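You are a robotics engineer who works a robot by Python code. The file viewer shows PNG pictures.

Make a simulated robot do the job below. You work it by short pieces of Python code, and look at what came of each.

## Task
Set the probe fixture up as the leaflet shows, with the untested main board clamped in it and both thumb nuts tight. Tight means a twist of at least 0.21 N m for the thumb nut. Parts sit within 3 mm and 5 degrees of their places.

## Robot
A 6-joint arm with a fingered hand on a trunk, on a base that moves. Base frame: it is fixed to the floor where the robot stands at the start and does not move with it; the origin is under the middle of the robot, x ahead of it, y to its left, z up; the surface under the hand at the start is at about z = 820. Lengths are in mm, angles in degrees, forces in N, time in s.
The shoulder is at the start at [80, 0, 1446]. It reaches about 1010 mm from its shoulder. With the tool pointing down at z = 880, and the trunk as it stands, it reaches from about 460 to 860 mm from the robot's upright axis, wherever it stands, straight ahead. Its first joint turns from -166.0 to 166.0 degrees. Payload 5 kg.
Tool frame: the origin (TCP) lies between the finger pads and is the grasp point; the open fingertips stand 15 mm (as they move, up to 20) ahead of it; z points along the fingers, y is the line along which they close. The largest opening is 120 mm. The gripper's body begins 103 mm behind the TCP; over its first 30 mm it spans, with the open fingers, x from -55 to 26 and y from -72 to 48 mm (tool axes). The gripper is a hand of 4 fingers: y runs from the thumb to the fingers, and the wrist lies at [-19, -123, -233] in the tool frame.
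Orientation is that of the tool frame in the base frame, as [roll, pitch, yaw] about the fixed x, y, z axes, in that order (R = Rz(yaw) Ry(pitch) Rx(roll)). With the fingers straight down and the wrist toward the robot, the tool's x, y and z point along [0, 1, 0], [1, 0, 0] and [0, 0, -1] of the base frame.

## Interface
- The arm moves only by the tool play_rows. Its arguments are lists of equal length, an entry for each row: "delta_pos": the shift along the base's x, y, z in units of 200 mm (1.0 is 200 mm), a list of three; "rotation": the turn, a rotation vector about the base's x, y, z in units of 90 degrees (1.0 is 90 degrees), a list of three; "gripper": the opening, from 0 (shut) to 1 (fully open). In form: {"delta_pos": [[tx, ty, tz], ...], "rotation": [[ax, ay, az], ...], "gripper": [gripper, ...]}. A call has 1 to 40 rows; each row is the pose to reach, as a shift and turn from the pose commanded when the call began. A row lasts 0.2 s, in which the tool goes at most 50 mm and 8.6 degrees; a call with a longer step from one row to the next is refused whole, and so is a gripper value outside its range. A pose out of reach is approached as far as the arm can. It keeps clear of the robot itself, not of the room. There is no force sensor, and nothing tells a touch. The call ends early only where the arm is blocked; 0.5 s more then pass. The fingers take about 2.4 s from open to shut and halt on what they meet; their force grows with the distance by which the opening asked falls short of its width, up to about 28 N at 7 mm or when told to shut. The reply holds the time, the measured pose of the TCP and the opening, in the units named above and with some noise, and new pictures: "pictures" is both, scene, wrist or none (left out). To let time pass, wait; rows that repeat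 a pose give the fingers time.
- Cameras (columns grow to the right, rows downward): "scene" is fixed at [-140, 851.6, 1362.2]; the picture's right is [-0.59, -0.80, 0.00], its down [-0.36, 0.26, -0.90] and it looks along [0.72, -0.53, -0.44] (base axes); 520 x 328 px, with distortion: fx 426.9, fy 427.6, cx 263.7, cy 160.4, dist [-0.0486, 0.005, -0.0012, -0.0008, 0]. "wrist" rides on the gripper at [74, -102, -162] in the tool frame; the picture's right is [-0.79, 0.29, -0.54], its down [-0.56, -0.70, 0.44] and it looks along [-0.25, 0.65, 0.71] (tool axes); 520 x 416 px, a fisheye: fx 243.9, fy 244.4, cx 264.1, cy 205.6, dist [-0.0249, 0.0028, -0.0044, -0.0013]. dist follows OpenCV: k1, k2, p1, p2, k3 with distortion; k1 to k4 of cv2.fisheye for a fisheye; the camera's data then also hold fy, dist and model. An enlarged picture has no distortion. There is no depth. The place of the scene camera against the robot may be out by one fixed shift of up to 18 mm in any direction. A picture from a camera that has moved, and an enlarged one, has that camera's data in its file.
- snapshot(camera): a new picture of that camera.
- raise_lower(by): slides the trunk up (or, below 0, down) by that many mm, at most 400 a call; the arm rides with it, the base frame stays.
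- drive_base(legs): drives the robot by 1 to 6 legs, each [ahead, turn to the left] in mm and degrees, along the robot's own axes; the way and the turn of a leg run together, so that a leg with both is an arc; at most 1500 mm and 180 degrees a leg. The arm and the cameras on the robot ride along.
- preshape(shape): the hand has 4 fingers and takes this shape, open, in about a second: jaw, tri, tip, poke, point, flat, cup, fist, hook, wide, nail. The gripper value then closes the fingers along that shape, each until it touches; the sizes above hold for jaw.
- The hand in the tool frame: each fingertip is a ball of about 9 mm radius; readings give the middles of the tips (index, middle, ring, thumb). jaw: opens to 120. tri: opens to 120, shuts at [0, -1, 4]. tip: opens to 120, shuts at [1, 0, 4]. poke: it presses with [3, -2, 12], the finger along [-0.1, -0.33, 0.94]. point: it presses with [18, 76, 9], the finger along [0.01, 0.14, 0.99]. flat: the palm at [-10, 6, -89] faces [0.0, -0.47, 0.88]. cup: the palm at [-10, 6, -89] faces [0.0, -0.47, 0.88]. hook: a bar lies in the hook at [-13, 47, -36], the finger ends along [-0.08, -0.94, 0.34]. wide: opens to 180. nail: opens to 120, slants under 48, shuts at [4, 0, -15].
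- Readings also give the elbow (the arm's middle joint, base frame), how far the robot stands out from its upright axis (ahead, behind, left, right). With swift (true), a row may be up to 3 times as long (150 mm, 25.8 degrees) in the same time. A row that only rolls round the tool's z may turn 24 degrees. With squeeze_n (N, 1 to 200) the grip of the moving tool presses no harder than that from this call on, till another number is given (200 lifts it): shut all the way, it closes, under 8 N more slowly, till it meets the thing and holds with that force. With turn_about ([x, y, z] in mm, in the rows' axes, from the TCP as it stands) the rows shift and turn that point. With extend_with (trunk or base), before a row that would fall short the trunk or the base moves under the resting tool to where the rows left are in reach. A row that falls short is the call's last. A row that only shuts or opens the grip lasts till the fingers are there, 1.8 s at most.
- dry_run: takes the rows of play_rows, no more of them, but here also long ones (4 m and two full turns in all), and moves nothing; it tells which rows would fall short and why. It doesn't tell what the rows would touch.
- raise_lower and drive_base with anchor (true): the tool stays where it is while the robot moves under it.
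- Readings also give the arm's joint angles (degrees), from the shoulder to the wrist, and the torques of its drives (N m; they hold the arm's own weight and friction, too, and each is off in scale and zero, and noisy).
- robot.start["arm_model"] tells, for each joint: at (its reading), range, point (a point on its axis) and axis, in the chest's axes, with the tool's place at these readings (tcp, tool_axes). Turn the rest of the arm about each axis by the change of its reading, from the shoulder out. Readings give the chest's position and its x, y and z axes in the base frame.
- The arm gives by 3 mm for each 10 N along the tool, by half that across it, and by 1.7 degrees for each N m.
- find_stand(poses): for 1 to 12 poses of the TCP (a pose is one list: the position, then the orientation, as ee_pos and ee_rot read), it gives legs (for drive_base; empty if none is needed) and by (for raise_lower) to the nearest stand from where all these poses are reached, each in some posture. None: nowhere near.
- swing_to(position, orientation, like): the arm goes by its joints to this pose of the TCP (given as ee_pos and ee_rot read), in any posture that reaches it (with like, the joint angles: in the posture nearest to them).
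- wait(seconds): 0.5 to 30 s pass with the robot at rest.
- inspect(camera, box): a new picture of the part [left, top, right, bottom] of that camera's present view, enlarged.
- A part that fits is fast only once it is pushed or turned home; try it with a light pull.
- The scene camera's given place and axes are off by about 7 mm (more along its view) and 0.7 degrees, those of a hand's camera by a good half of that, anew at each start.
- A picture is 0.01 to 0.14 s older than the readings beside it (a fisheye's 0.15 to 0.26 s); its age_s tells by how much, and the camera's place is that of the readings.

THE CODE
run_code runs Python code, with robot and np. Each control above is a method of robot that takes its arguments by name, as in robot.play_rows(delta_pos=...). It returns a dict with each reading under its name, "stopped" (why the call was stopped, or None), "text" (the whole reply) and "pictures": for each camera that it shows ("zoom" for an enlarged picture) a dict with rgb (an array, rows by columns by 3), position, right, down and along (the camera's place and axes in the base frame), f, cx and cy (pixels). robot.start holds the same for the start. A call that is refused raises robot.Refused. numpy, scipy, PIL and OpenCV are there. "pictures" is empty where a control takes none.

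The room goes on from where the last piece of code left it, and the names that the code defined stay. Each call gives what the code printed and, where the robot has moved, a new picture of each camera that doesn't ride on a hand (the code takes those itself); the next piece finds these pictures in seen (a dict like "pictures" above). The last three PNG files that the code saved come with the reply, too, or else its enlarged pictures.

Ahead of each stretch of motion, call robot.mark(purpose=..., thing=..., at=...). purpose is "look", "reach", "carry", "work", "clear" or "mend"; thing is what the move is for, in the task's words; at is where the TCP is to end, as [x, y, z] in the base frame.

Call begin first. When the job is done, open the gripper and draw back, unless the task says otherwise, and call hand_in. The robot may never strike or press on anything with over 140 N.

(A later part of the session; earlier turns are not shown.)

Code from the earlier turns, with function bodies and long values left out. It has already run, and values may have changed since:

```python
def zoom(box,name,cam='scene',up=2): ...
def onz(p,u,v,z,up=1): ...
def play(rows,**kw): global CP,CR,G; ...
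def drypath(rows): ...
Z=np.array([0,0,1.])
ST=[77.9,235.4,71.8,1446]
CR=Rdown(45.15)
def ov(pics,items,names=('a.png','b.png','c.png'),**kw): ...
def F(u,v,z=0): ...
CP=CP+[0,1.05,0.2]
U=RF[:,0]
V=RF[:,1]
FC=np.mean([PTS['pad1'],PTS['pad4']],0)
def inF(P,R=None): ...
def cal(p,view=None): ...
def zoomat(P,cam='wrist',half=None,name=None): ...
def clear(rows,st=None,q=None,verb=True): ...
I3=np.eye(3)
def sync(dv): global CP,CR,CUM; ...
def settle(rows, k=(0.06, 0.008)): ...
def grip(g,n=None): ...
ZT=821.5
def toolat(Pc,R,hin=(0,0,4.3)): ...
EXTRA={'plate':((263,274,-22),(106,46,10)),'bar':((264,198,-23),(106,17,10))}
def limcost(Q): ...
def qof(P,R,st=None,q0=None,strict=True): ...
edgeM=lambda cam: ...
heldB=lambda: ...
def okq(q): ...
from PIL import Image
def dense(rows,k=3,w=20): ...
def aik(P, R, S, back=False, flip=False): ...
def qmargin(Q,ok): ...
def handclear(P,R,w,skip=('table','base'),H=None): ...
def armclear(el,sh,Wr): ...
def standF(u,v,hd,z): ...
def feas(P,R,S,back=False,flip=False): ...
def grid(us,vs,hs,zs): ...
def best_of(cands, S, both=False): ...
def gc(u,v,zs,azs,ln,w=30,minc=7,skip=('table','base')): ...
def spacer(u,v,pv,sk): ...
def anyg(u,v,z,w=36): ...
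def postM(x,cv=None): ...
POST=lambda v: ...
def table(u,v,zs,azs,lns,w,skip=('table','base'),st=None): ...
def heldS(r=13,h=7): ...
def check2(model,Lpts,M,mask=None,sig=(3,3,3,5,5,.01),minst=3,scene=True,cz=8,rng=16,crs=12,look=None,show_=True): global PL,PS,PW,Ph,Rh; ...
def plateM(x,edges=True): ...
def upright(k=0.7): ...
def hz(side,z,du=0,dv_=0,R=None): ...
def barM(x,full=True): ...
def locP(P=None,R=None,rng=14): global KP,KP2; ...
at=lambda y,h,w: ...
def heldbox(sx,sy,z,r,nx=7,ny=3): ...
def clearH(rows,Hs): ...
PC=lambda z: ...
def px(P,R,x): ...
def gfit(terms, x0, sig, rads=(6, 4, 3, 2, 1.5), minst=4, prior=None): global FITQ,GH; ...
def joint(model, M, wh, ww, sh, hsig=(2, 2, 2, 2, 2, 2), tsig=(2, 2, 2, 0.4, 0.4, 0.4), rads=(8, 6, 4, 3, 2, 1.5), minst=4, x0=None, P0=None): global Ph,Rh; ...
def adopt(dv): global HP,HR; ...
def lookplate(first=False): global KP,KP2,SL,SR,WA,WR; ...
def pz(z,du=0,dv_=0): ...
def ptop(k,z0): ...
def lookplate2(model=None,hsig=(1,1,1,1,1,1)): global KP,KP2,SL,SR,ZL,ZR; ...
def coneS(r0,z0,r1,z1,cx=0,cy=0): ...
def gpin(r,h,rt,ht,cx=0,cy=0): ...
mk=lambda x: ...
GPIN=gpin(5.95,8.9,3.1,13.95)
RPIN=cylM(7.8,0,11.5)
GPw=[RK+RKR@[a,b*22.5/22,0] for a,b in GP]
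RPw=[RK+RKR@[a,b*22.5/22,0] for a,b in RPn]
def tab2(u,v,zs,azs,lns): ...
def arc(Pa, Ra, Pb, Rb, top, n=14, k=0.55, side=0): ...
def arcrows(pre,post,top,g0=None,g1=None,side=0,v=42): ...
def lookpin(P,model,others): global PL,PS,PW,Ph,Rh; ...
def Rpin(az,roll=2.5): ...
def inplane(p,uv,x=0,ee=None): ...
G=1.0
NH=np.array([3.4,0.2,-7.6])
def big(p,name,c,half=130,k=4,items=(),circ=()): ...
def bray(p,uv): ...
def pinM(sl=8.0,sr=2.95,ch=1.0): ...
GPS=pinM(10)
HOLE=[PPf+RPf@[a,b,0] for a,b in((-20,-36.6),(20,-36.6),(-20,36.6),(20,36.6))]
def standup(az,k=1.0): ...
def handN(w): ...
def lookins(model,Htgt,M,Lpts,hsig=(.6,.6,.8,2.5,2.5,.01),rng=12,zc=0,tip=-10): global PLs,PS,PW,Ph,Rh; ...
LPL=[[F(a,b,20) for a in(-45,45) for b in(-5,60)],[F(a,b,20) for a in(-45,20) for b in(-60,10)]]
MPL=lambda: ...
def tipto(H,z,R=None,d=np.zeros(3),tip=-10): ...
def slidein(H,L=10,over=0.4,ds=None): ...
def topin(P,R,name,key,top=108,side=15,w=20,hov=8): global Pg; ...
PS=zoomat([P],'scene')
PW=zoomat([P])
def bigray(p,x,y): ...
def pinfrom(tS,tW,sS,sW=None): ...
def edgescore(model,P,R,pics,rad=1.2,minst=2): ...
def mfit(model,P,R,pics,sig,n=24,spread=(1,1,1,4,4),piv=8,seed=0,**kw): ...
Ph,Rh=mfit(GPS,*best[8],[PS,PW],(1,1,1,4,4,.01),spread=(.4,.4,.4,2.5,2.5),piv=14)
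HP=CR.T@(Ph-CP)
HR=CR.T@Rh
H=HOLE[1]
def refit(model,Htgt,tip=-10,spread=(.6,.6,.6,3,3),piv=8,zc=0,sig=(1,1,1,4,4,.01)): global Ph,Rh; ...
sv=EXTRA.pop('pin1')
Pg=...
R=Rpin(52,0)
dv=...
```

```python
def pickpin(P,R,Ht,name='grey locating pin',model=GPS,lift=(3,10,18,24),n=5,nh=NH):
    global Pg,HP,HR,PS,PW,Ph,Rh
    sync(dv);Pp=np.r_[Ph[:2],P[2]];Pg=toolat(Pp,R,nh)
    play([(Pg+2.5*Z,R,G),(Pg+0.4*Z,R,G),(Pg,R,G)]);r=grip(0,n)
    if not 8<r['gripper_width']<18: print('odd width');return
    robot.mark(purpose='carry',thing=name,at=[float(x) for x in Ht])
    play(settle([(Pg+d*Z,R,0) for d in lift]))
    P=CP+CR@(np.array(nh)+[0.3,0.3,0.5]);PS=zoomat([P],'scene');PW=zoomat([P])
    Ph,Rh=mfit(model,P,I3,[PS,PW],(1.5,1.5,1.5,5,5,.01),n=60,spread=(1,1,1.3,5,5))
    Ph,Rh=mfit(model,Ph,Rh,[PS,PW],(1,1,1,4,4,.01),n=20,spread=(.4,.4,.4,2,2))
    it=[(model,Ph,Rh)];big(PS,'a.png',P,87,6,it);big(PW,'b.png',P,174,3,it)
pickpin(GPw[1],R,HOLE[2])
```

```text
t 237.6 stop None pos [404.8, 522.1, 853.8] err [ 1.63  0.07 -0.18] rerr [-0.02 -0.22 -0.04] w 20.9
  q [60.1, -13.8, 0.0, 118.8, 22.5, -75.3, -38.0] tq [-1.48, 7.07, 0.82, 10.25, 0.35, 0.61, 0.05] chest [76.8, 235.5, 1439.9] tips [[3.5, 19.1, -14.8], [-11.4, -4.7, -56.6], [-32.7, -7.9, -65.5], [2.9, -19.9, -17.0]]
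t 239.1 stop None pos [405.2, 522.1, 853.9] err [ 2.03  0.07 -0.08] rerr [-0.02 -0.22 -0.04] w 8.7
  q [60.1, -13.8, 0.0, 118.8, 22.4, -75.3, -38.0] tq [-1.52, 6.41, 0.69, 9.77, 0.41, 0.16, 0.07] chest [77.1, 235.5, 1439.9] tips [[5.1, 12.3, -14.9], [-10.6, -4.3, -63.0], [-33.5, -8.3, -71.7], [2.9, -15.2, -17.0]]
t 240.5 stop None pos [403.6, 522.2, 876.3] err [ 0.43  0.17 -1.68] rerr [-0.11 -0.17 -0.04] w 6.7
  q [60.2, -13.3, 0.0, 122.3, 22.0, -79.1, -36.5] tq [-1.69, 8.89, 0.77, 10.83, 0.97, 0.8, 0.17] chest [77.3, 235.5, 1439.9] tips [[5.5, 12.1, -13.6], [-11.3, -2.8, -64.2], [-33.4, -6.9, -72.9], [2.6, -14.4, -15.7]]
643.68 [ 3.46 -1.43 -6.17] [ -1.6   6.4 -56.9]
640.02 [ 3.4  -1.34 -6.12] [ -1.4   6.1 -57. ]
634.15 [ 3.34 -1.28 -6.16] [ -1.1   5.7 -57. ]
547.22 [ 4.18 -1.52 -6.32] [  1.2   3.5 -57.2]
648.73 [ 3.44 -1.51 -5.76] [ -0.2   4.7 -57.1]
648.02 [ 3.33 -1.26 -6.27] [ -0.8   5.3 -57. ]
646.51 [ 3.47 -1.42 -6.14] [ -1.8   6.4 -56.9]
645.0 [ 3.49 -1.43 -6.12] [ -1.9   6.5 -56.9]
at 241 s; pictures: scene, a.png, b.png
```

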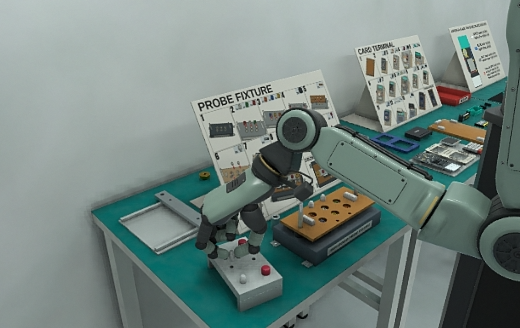

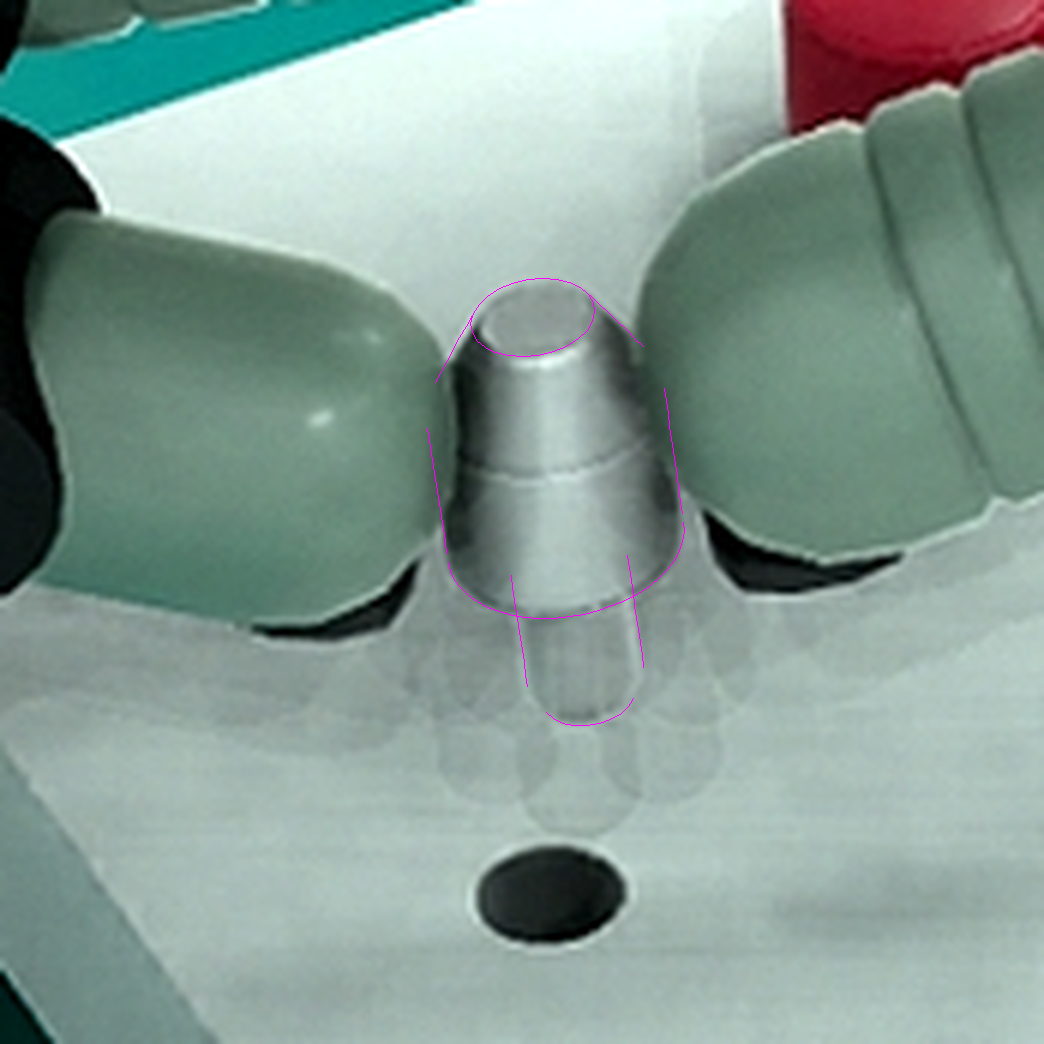

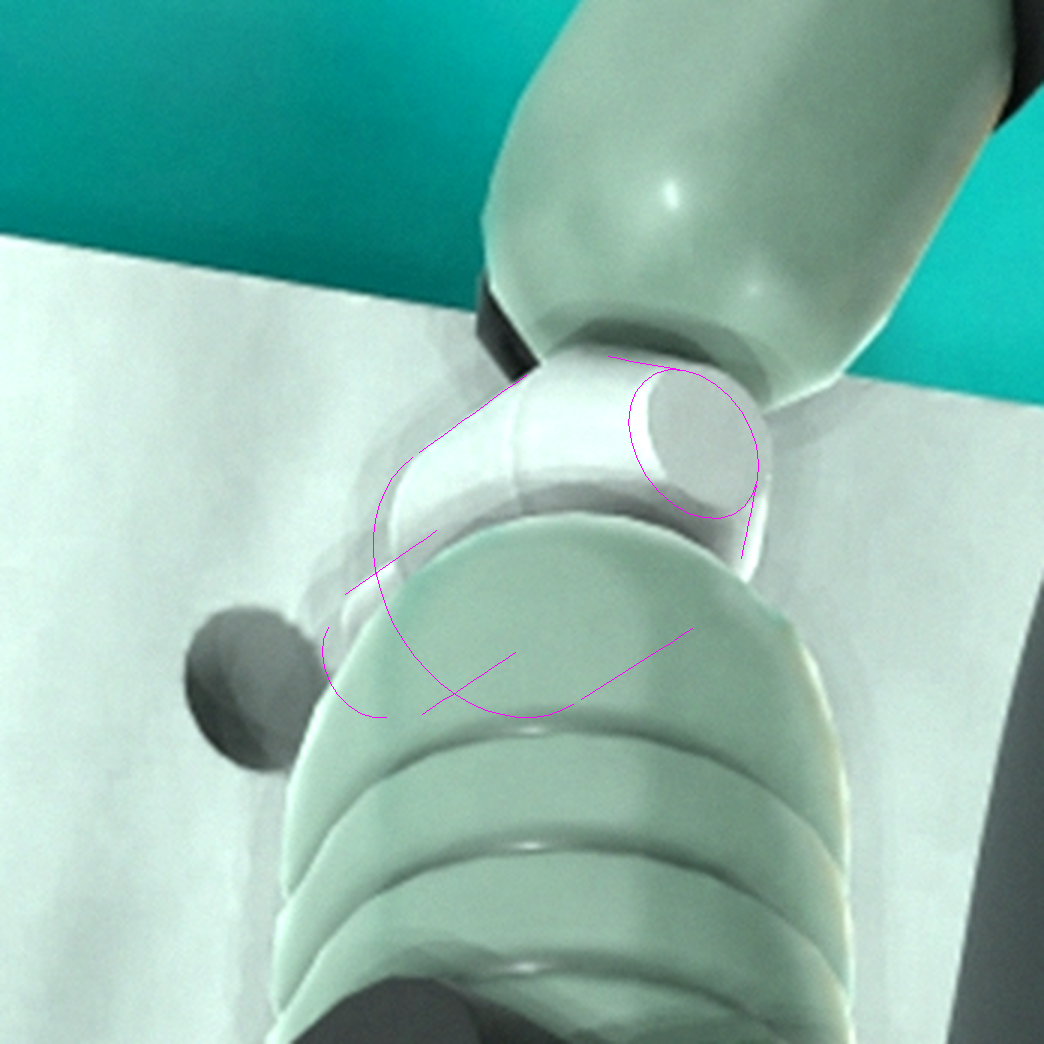

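```python
HP=CR.T@(Ph-CP)+[-0.3,0.3,0.3];HR=CR.T@Rh
H=HOLE[2];print(inF(H))
for az in (-10,-5,0,5,10,15):
    R3=standup(az,0.7);Pf=H-R3@HP;print(az,feas(Pf,R3,[ST]).round(),qof(Pf,R3).round(),{k:v for k,v in handclear(Pf,R3,20).items() if v<25})
R3=standup(5,0.7);P3=H+14*Z-R3@HP
rows=arcrows([],[(P3+20*Z,R3,0,25),(P3,R3,0,12)],FC[2]+105,side=22);t=drypath(rows);print(len(rows),t);D=dense(rows,w=14);b=clear(D)[0];print(clearH(D,heldS(9,-3)))
```

```text
uvz [-36.47 -20.74  20.08]
-10 [11.] [109. -29.   0. 130.  18. -65. -28.] {'postR': 10.7, 'plateF': 1.8, 'stopR': 21.8, 'pinF0': 16.8}
-5 [8.] [112. -28.   0. 130.  22. -68. -35.] {'postR': 13.5, 'plateF': 1.8, 'stopR': 21.3, 'pinF0': 16.4}
0 [5.] [115. -27.   0. 129.  26. -71. -42.] {'postR': 16.8, 'plateF': 1.8, 'stopR': 21.2, 'pinF0': 16.3}
5 [3.] [117. -25.   0. 128.  30. -75. -48.] {'postR': 20.1, 'plateF': 1.8, 'stopR': 20.6, 'pinF0': 16.6}
10 [1.] [119. -24.   0. 127.  32. -79. -54.] {'postR': 22.7, 'plateF': 1.8, 'stopR': 20.5, 'pinF0': 17.2}
15 [0.] [120. -22.   0. 126.  35. -83. -58.] {'postR': 24.8, 'plateF': 1.8, 'stopR': 20.0, 'pinF0': 18.5}
14 every row is in reach
clear {'postL': (29.9, 17, 0), 'postR': (20.1, 35, 51), 'rack': (28.0, 0, 0), 'plateF': (15.6, 41, 0), 'pin5': (29.9, 0, 19), 'pinF0': (25.6, 41, 4)} ikerr 0.0001 qend [117. -25.   0. 130.  29. -77. -47.] J6 min -90.0
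{'postL': (15.3, 16), 'base': (22.1, 41), 'rack': (15.4, 0), 'plateF': (2.1, 41)}
at 241 s; pictures: scene
```

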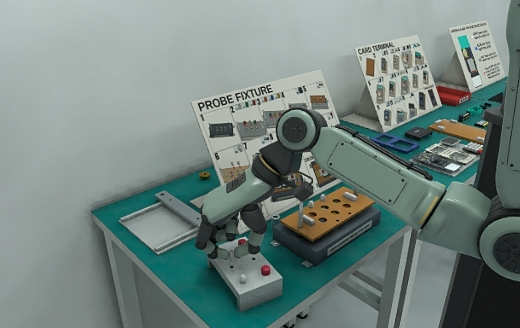

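```python
R3=standup(0,0.7);P3=H+14*Z-R3@HP
rows=arcrows([],[(P3+20*Z,R3,0,25),(P3,R3,0,12)],FC[2]+108,side=15);t=drypath(rows+[(P3-14*Z,R3,0)]);print(len(rows),t);D=dense(rows,w=14);b=clear(D)[0];print(clearH(D,heldS(9,-3)))
if 'every' in t and b['postL'][0]>15 and b['postR'][0]>12:
    play(rows);dv=lookins(GPS,H,MPL(),LPL);refit(GPS,H)
```

```text
14 every row is in reach
clear {'postR': (17.3, 38, 49), 'rack': (28.1, 0, 0), 'plateF': (15.6, 41, 0), 'pin5': (29.8, 0, 19), 'pinF0': (25.4, 41, 4)} ikerr 0.0001 qend [115. -27.   0. 131.  26. -74. -41.] J6 min -90.0
{'postL': (18.9, 16), 'base': (22.1, 41), 'rack': (15.6, 0), 'plateF': (2.1, 41)}
t 243.5 stop None pos [382.8, 237.6, 882.6] err [-0.29  0.36 -0.9 ] rerr [-0.17  0.17 -0.04] w 6.3
  q [114.1, -26.5, 0.0, 131.3, 25.4, -73.4, -40.4] tq [-2.19, 3.39, 0.75, 11.44, 0.91, 0.8, 0.18] chest [77.2, 235.5, 1439.9] tips [[5.1, 10.3, -14.2], [-10.7, -3.4, -64.0], [-33.4, -6.9, -72.9], [2.6, -14.4, -15.7]]
tool true-cmd [ 1.76  0.37 -2.07 -0.23  0.23 -0.12] sd [0.08 0.05 0.13 0.07 0.06 0.05] n [641, 441, 191] inl 0.99
by hand pose: tip [1.53 0.18 1.93] axis [1.7 0.1]
fit d [-0.1  -0.22  1.02  0.28 -0.39  0.  ] sd [0.23 0.16 0.31 0.58 0.86 0.01] n [72, 56] inl 0.84
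seen: tip [1.48 0.01 2.95] base [ 1.7  -0.   12.94] axis [ 1.2 -0.1]
683.07 [ 3.84 -0.02 -4.97] [ -1.1   4.4 -57.1]
679.66 [ 3.29  0.28 -4.67] [ -0.1   4.  -57.2]
676.75 [ 4.11 -0.31 -5.17] [ -2.6   5.2 -57. ]
675.77 [ 3.36  0.19 -4.72] [ -0.3   4.3 -57.1]
seen: tip [1.02 0.86 3.59] base [ 1.22  0.7  13.58] axis [ 1.2 -0.9]
at 244 s; pictures: scene, a.png, b.png
```

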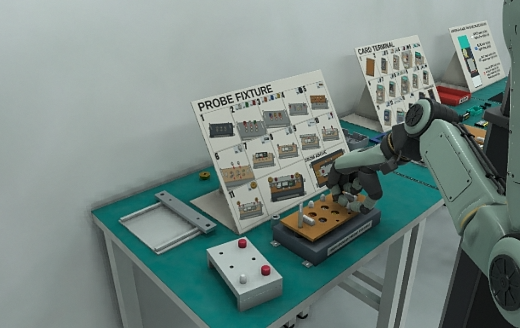

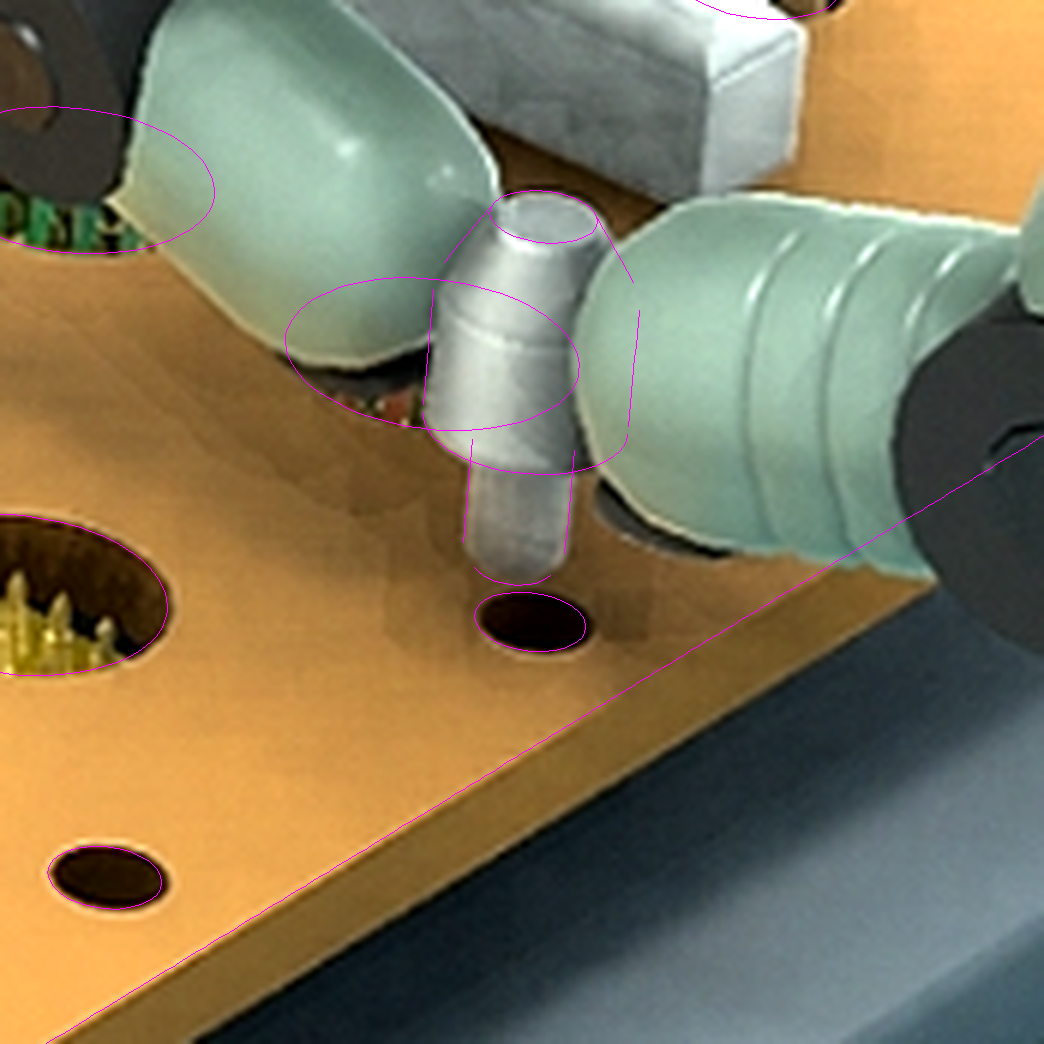

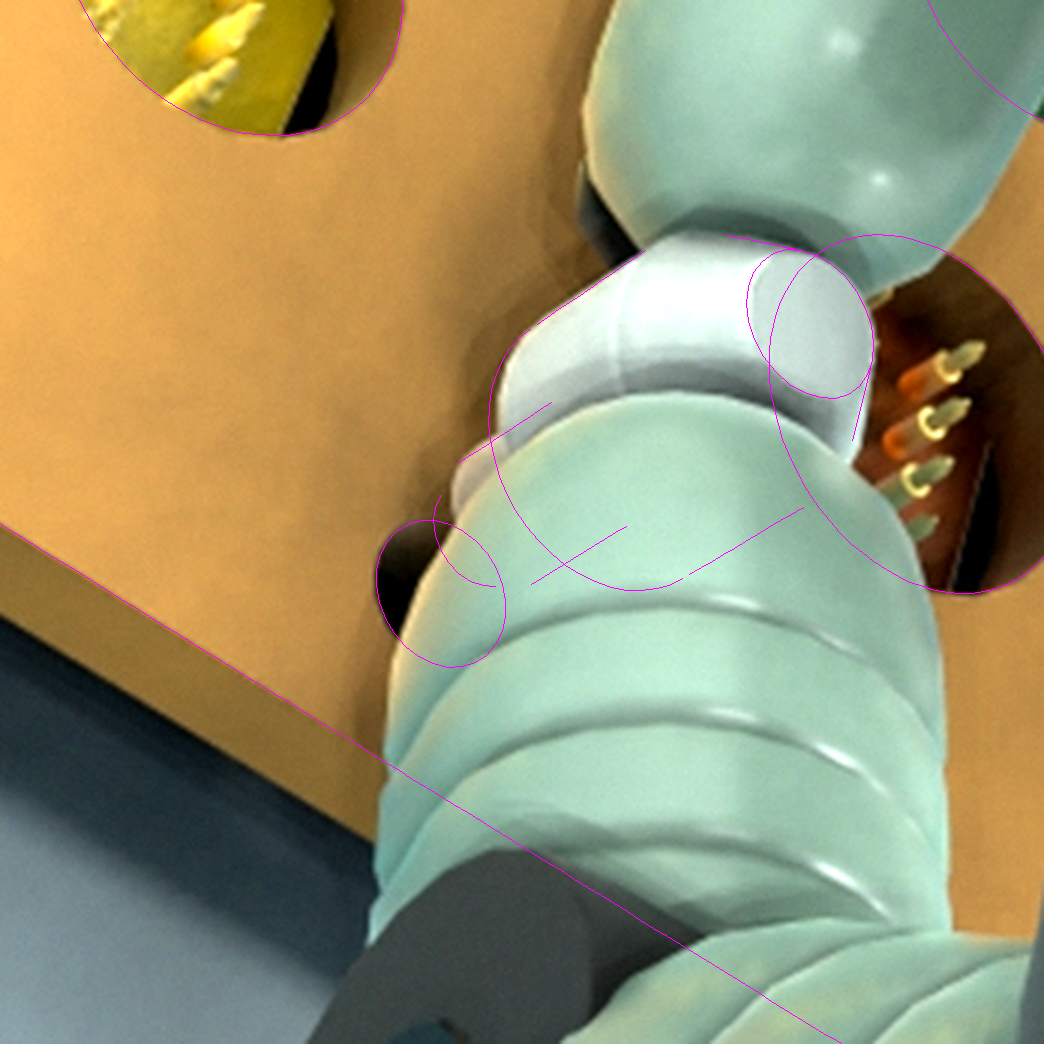

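```python
adopt(dv);play(settle([tipto(H,1.2,d=-0.15*(U+V)),tipto(H,0.4,d=-0.15*(U+V))]))
dv=lookins(GPS,H,MPL(),LPL);refit(GPS,H)
```

```text
t 244.4 stop None pos [382.2, 235.6, 880.2] err [-1.59 -0.88  1.96] rerr [ 0.07 -0.16  0.09] w 6.3
  q [114.7, -26.5, 0.0, 130.8, 25.7, -73.2, -41.2] tq [-2.0, 2.49, 0.69, 11.25, 0.91, 0.83, 0.2] chest [77.1, 235.6, 1439.9] tips [[5.1, 10.3, -14.2], [-10.7, -3.4, -64.0], [-33.4, -6.9, -72.9], [2.6, -14.4, -15.7]]
tool true-cmd [ 0.42 -0.73  0.51 -0.   -0.05 -0.02] sd [0.09 0.04 0.13 0.06 0.06 0.05] n [651, 406, 176] inl 1.00
by hand pose: tip [ 0.19 -0.92  0.91] axis [ 1.1 -0.9]
fit d [-0.14 -0.04  0.07 -0.22  0.13 -0.  ] sd [0.23 0.14 0.23 0.57 0.83 0.01] n [77, 72] inl 0.87
seen: tip [ 0.03 -0.98  0.98] base [ 0.25 -1.1  10.98] axis [ 1.3 -0.7]
728.76 [ 2.93 -1.65 -7.78] [ -1.4   4.8 -57.1]
727.08 [ 2.87 -1.59 -7.76] [ -1.1   4.6 -57.1]
724.75 [ 2.86 -1.55 -7.75] [ -1.1   4.4 -57.1]
722.42 [ 2.9  -1.6  -7.77] [ -1.1   4.6 -57.1]
seen: tip [-0.21 -0.81  1.04] base [ 0.09 -0.99 11.04] axis [ 1.7 -1. ]
at 244 s; pictures: scene, a.png, b.png
```

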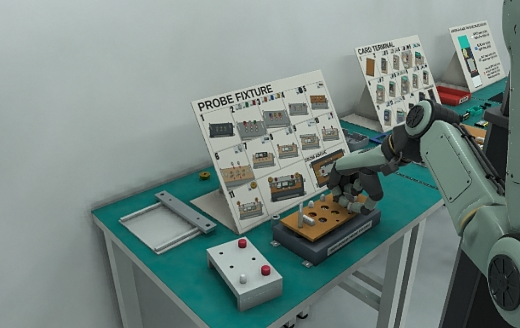

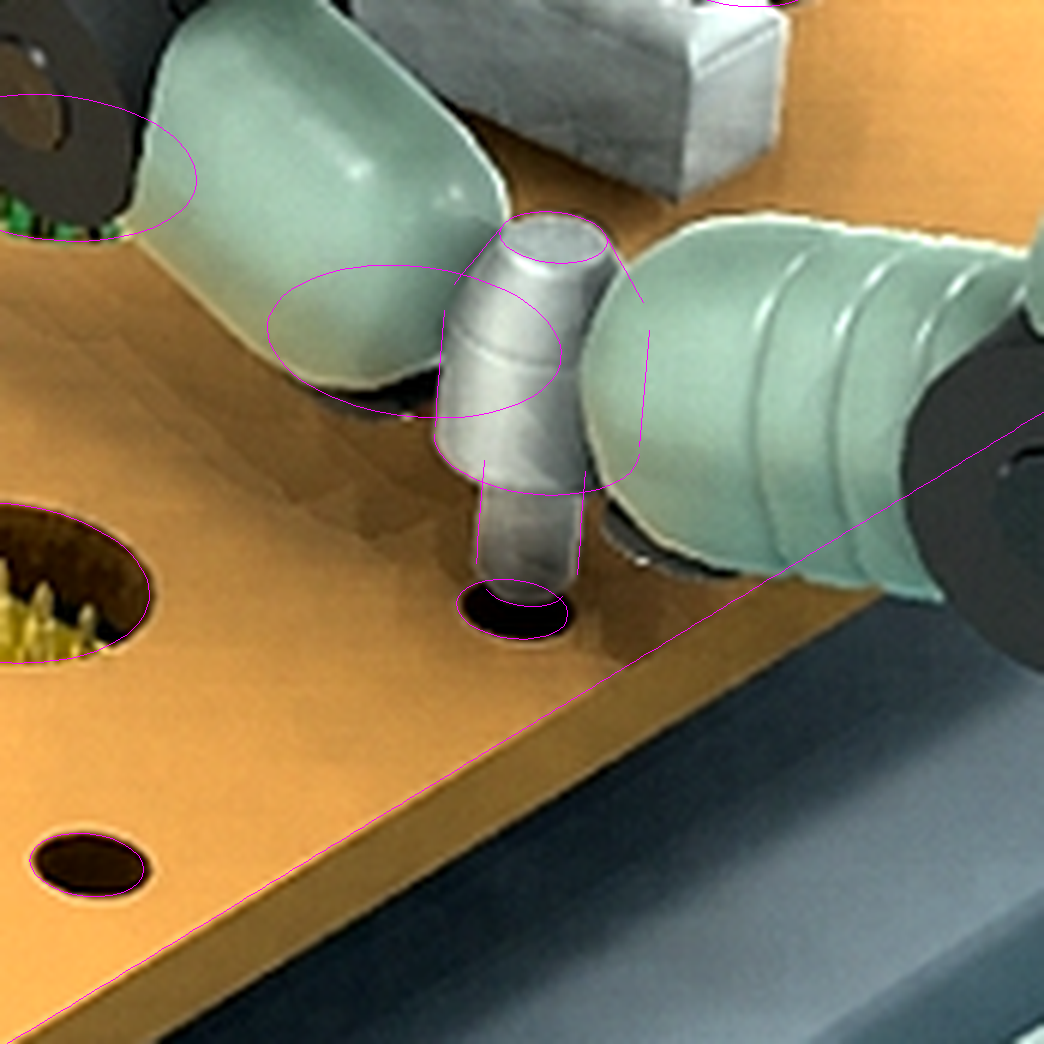

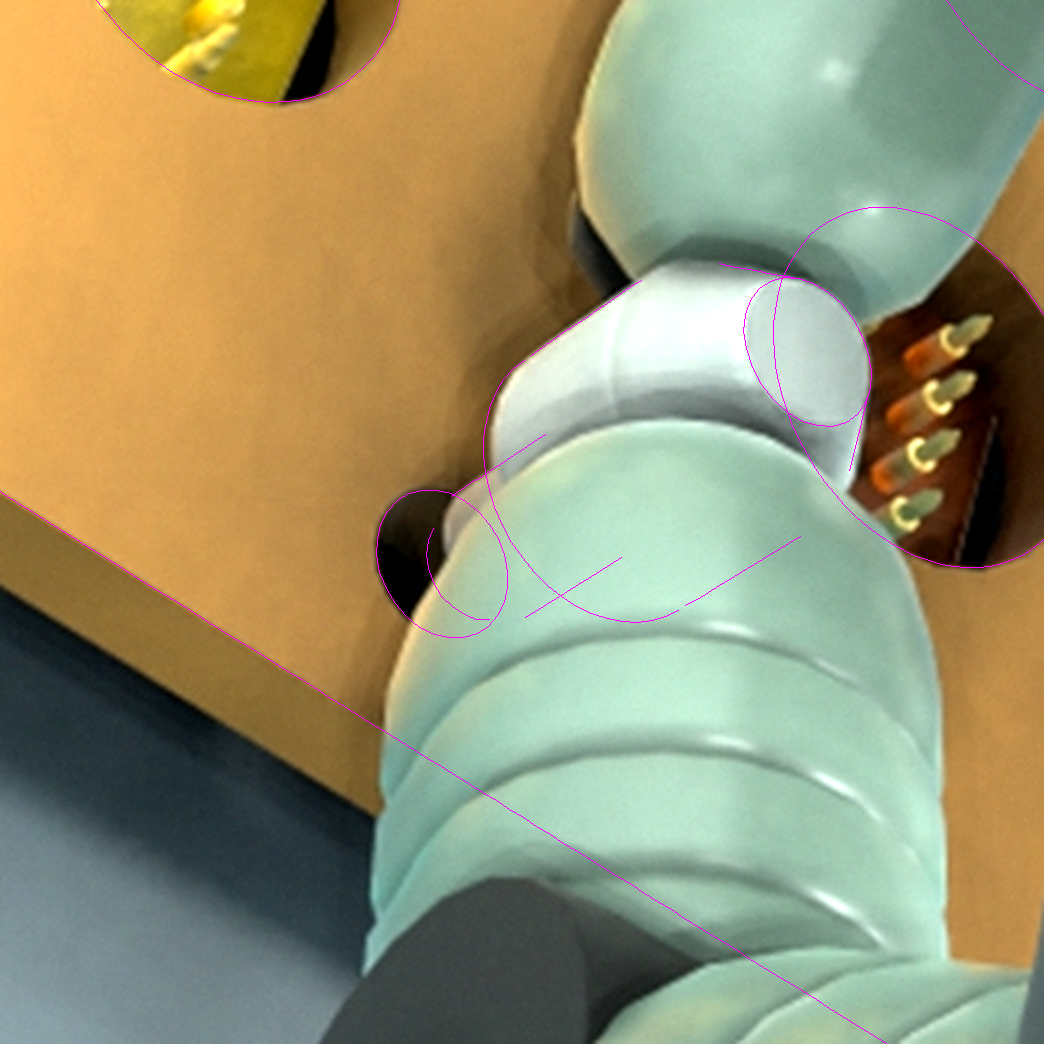

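```python
adopt(dv);Hc=H-0.3*V;play([tipto(Hc,0.3)]+slidein(Hc,over=-0.2))
dv=lookins(GPIN,H,MPL(),LPL,hsig=(1,1,2,3,3,.01),zc=5,tip=0)
```

```text
t 246.5 stop None pos [383.0, 237.3, 867.6] err [-1.05  0.87 -0.32] rerr [ 0.08 -0.11  0.1 ] w 0.0
  q [114.5, -26.8, 0.0, 129.2, 25.9, -71.4, -41.9] tq [-1.69, 2.49, 0.88, 10.7, 0.88, 0.73, 0.09] chest [77.1, 235.6, 1439.9] tips [[6.7, 7.5, -13.8], [-11.0, -5.4, -56.0], [-33.0, -7.7, -65.5], [2.0, -10.0, -16.1]]
tool true-cmd [-0.26  0.46 -0.07 -0.04  0.17 -0.14] sd [0.16 0.04 0.2  0.09 0.07 0.07] n [631, 379, 125] inl 0.98
by hand pose: tip [-0.17  0.19  0.14] axis [ 1.9 -1. ]
fit d [-0.37 -0.64  0.53  0.11 -0.5  -0.  ] sd [0.64 0.32 0.9  1.94 2.13 0.01] n [23, 33] inl 0.66
seen: tip [-0.61 -0.4   0.66] base [-0.61 -0.4   0.66] axis [ 1.4 -1.1]
at 247 s; pictures: scene, a.png, b.png
```

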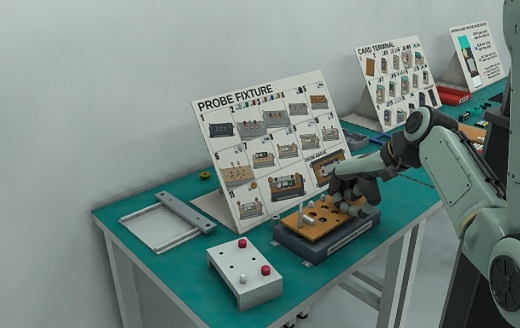

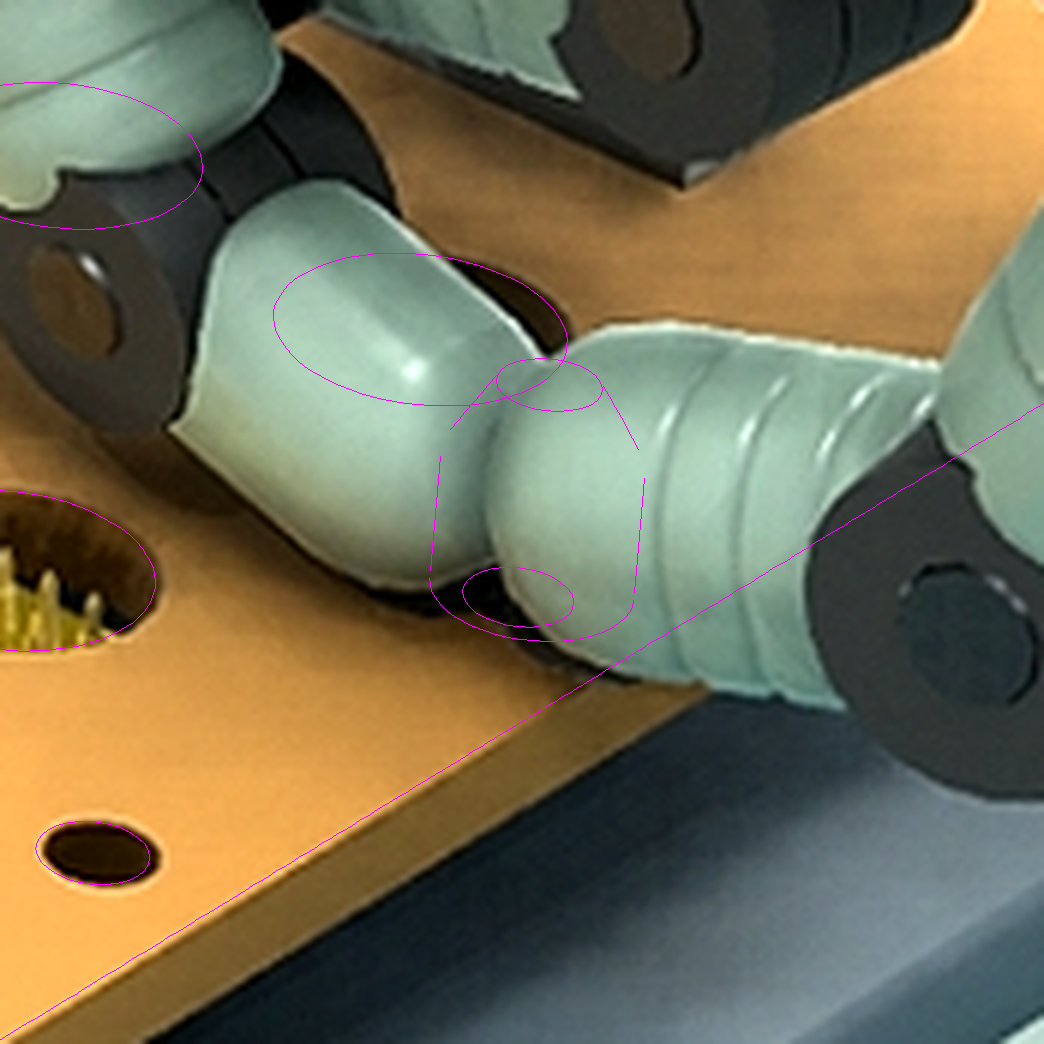

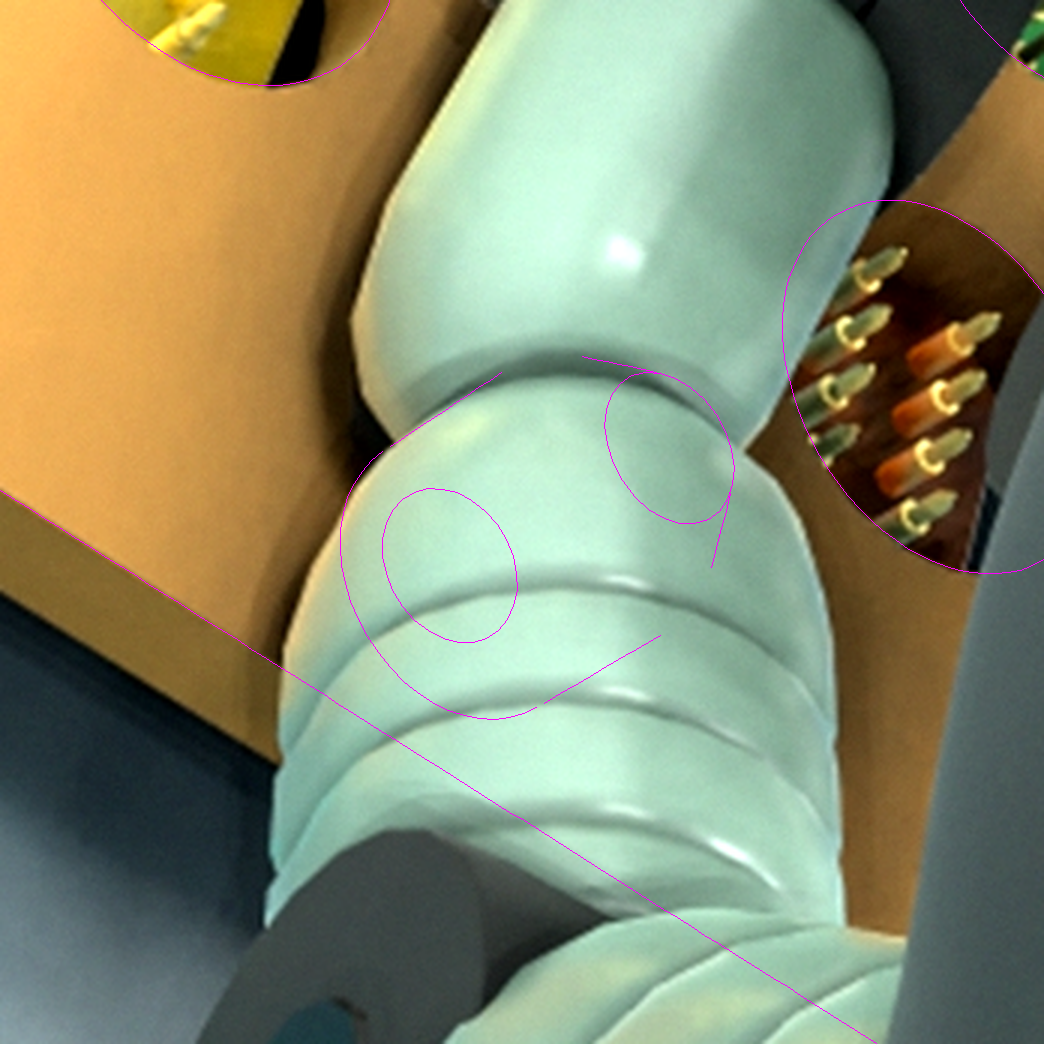

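```python
sync(dv)
w=robot.snapshot(camera='wrist')['pictures']['wrist'];Image.fromarray(np.asarray(w['rgb']).astype(np.uint8)).resize((1300,1040),Image.LANCZOS).save('a.png')
p1=zoom([260,160,440,274],'b.png');p2=zoom([180,140,520,328],'c.png',up=2)
```

```text
at 247 s; pictures: a.png, b.png, c.png
```

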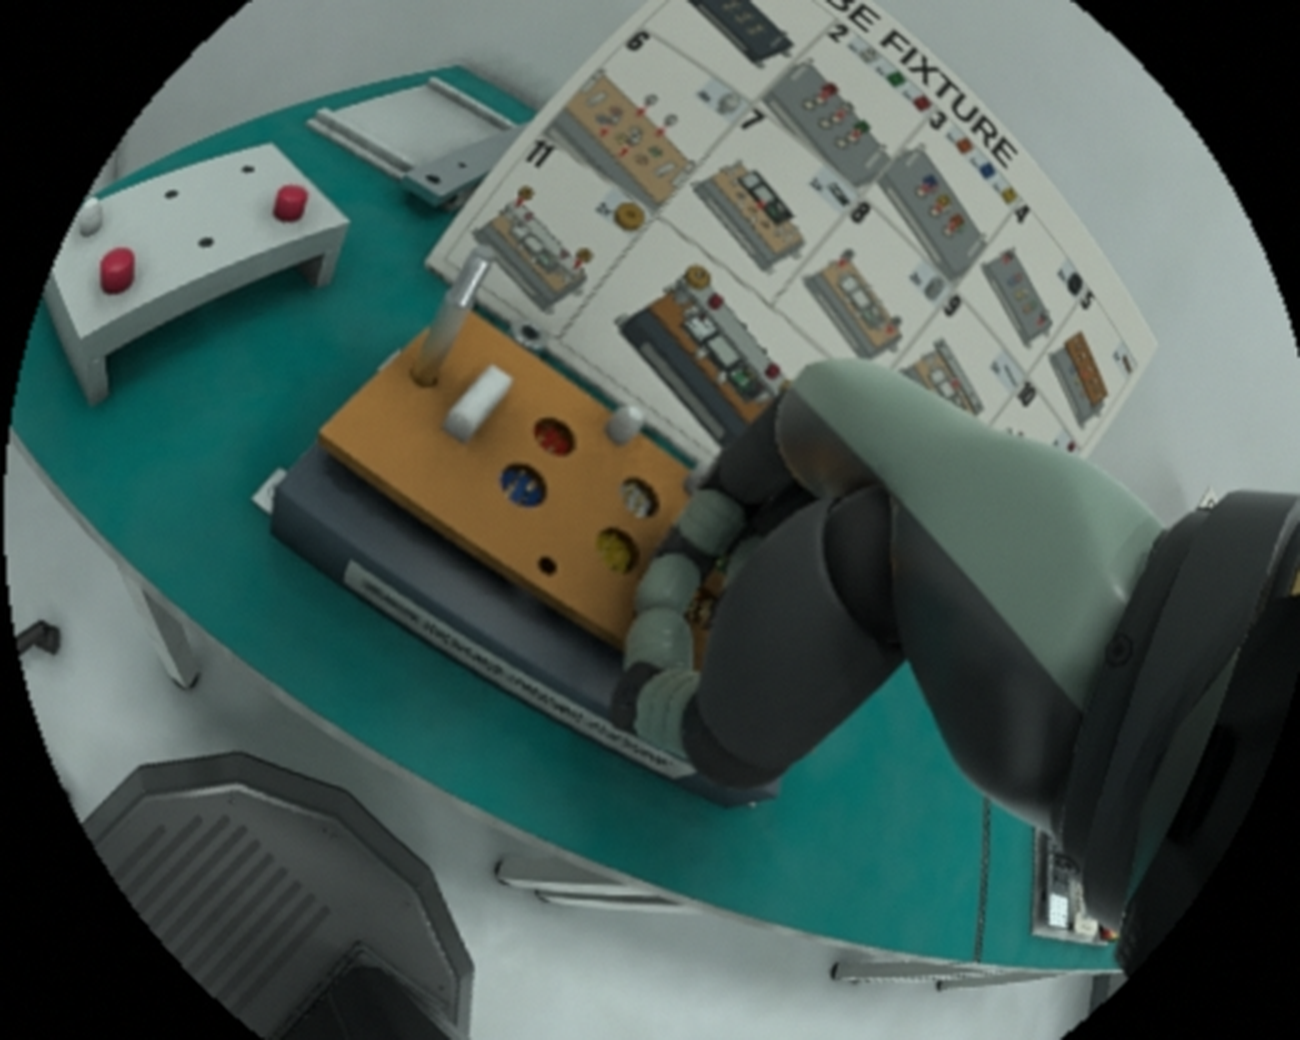

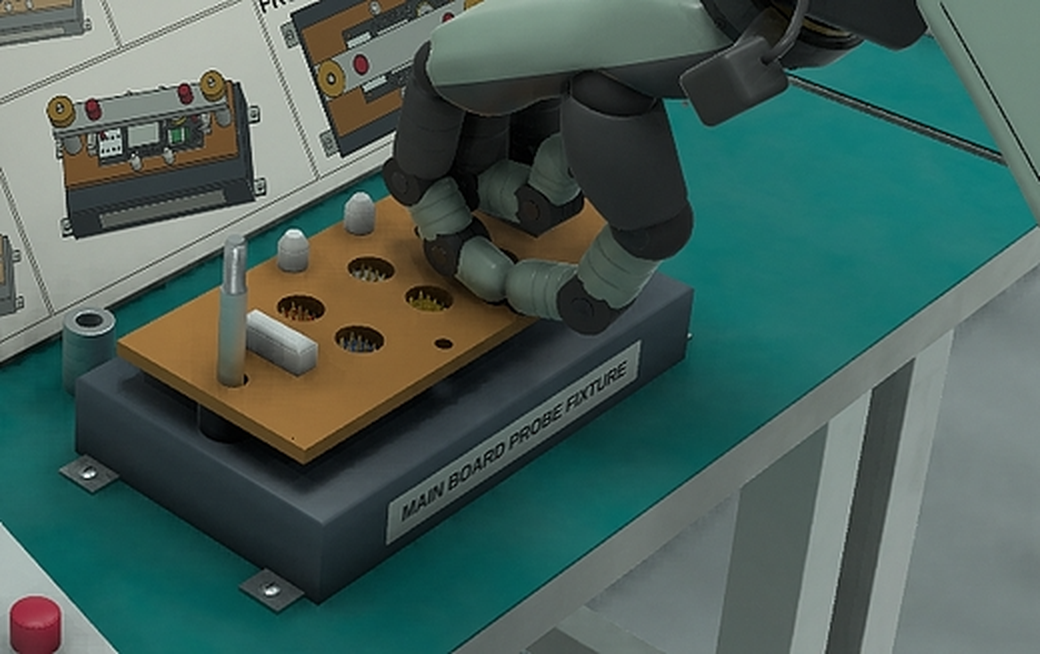

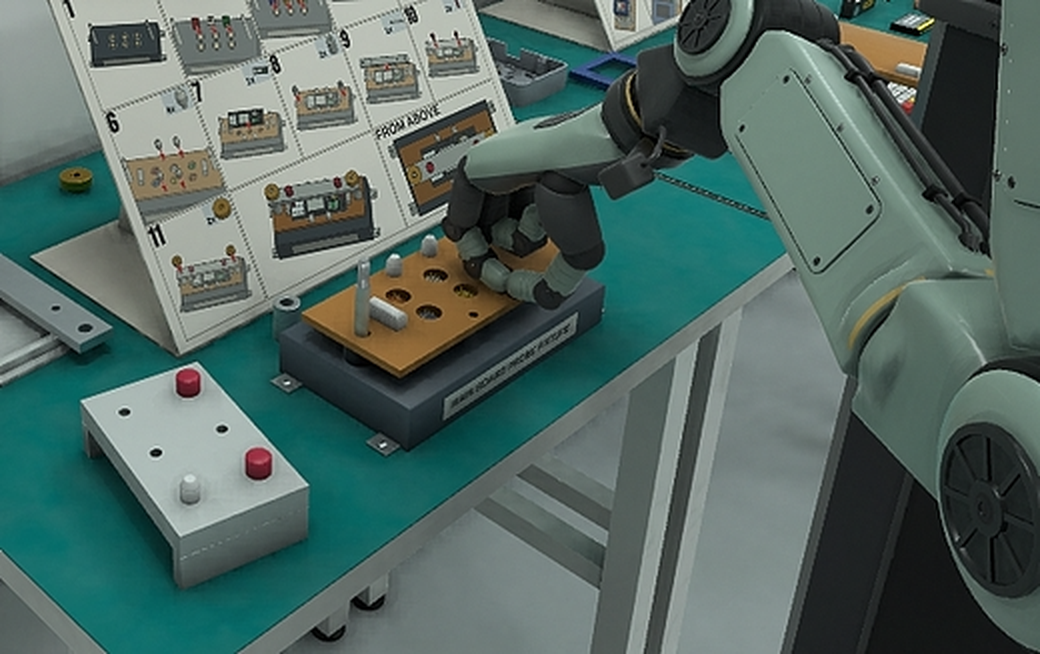

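```python
p1=zoomat([F(-18,-42,22)],name='a.png');p2=zoomat([F(-25,-45,25)],'scene',name='b.png');p3=zoomat([F(-80,-100,-33),F(-100,0,-33),F(-60,-250,-33)],name='c.png')
```

```text
at 247 s; pictures: a.png, b.png, c.png
```

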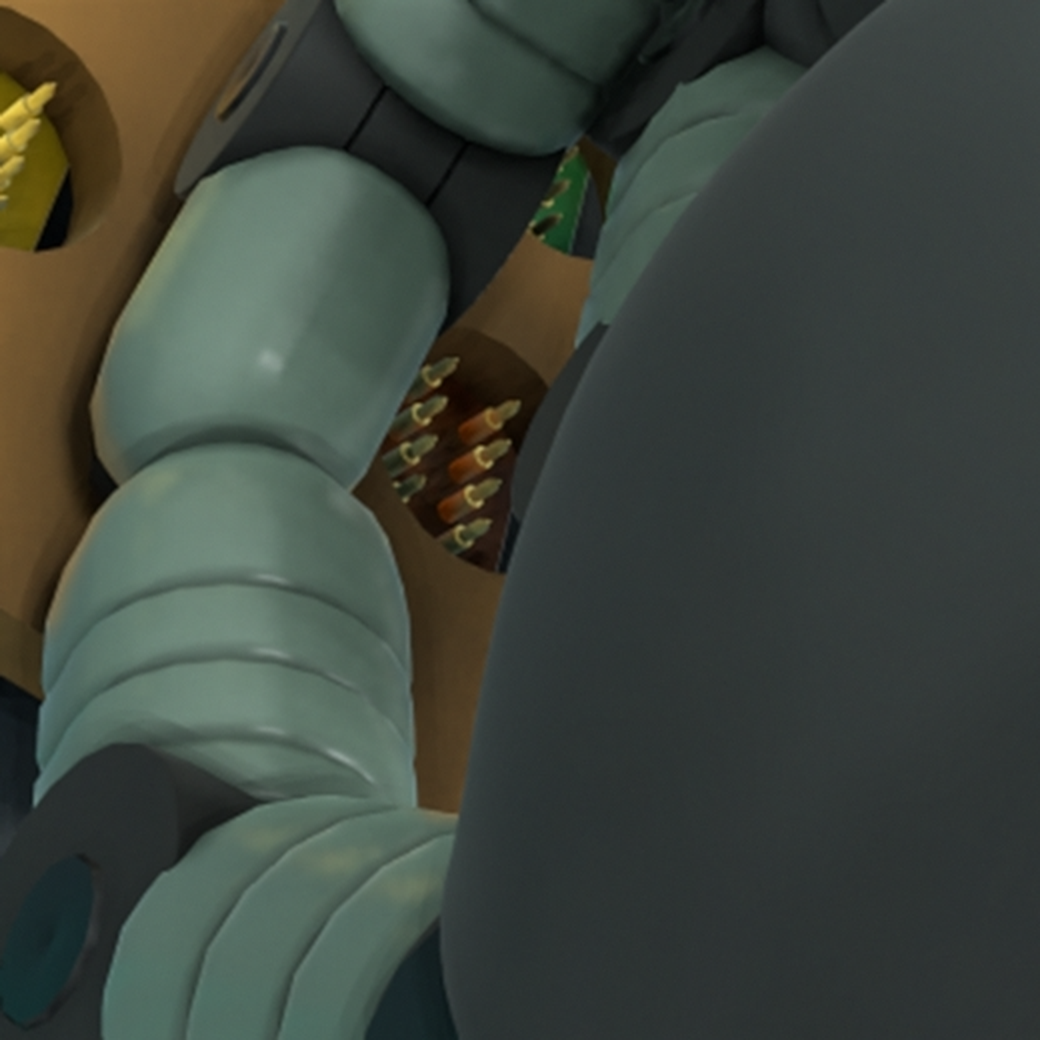

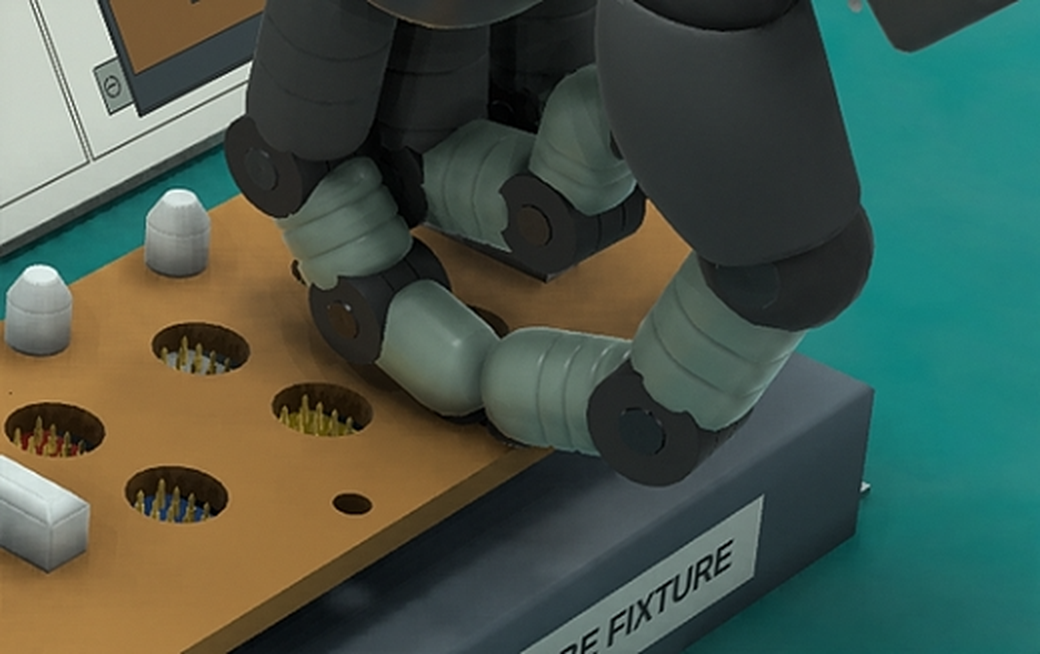

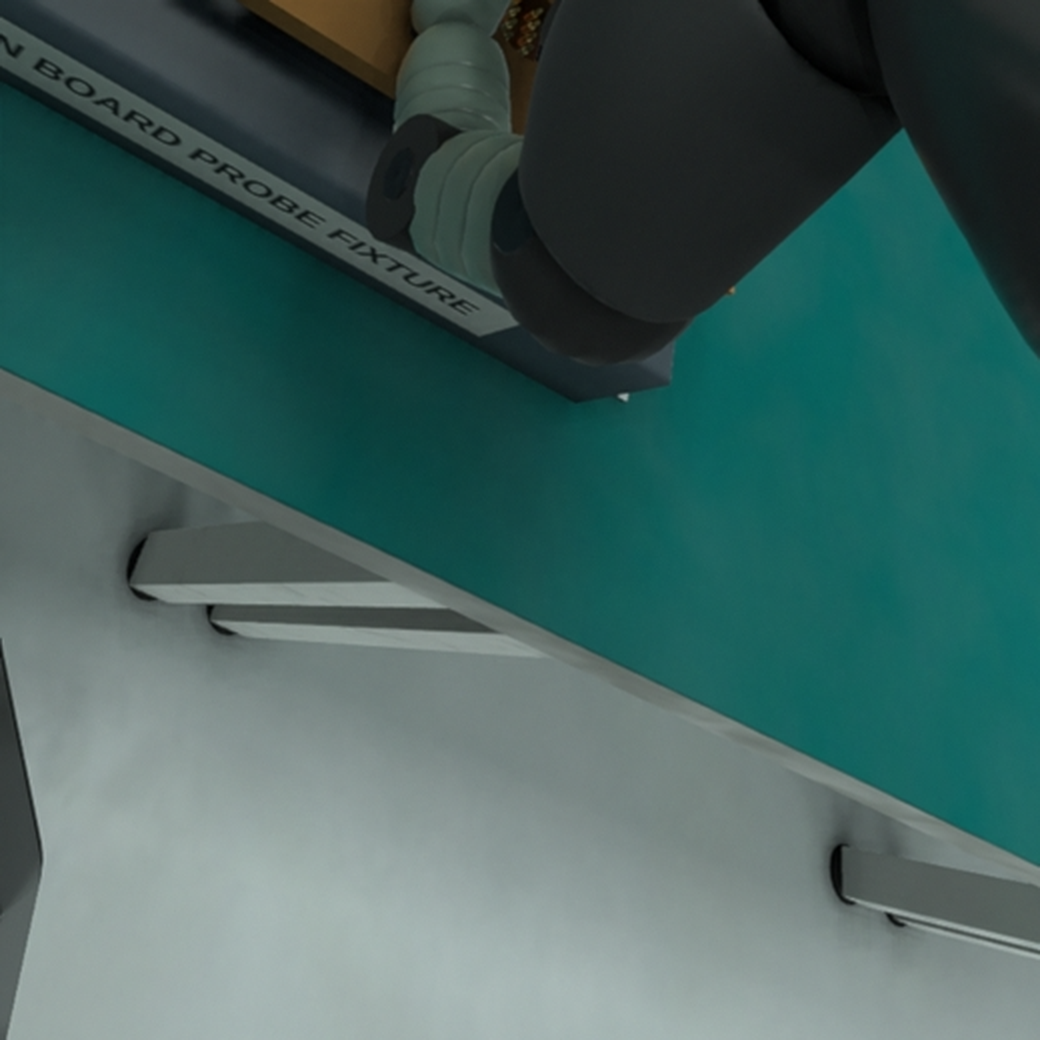

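```python
Pq=onz(cal(p2),855,4,ZT+5,2);print(inF(Pq))
p1=zoomat([Pq],'scene',name='a.png');p3=zoomat([Pq],name='b.png',half=2)
```

```text
uvz [  56.24 -284.86  -28.29]
at 247 s; pictures: a.png, b.png
```

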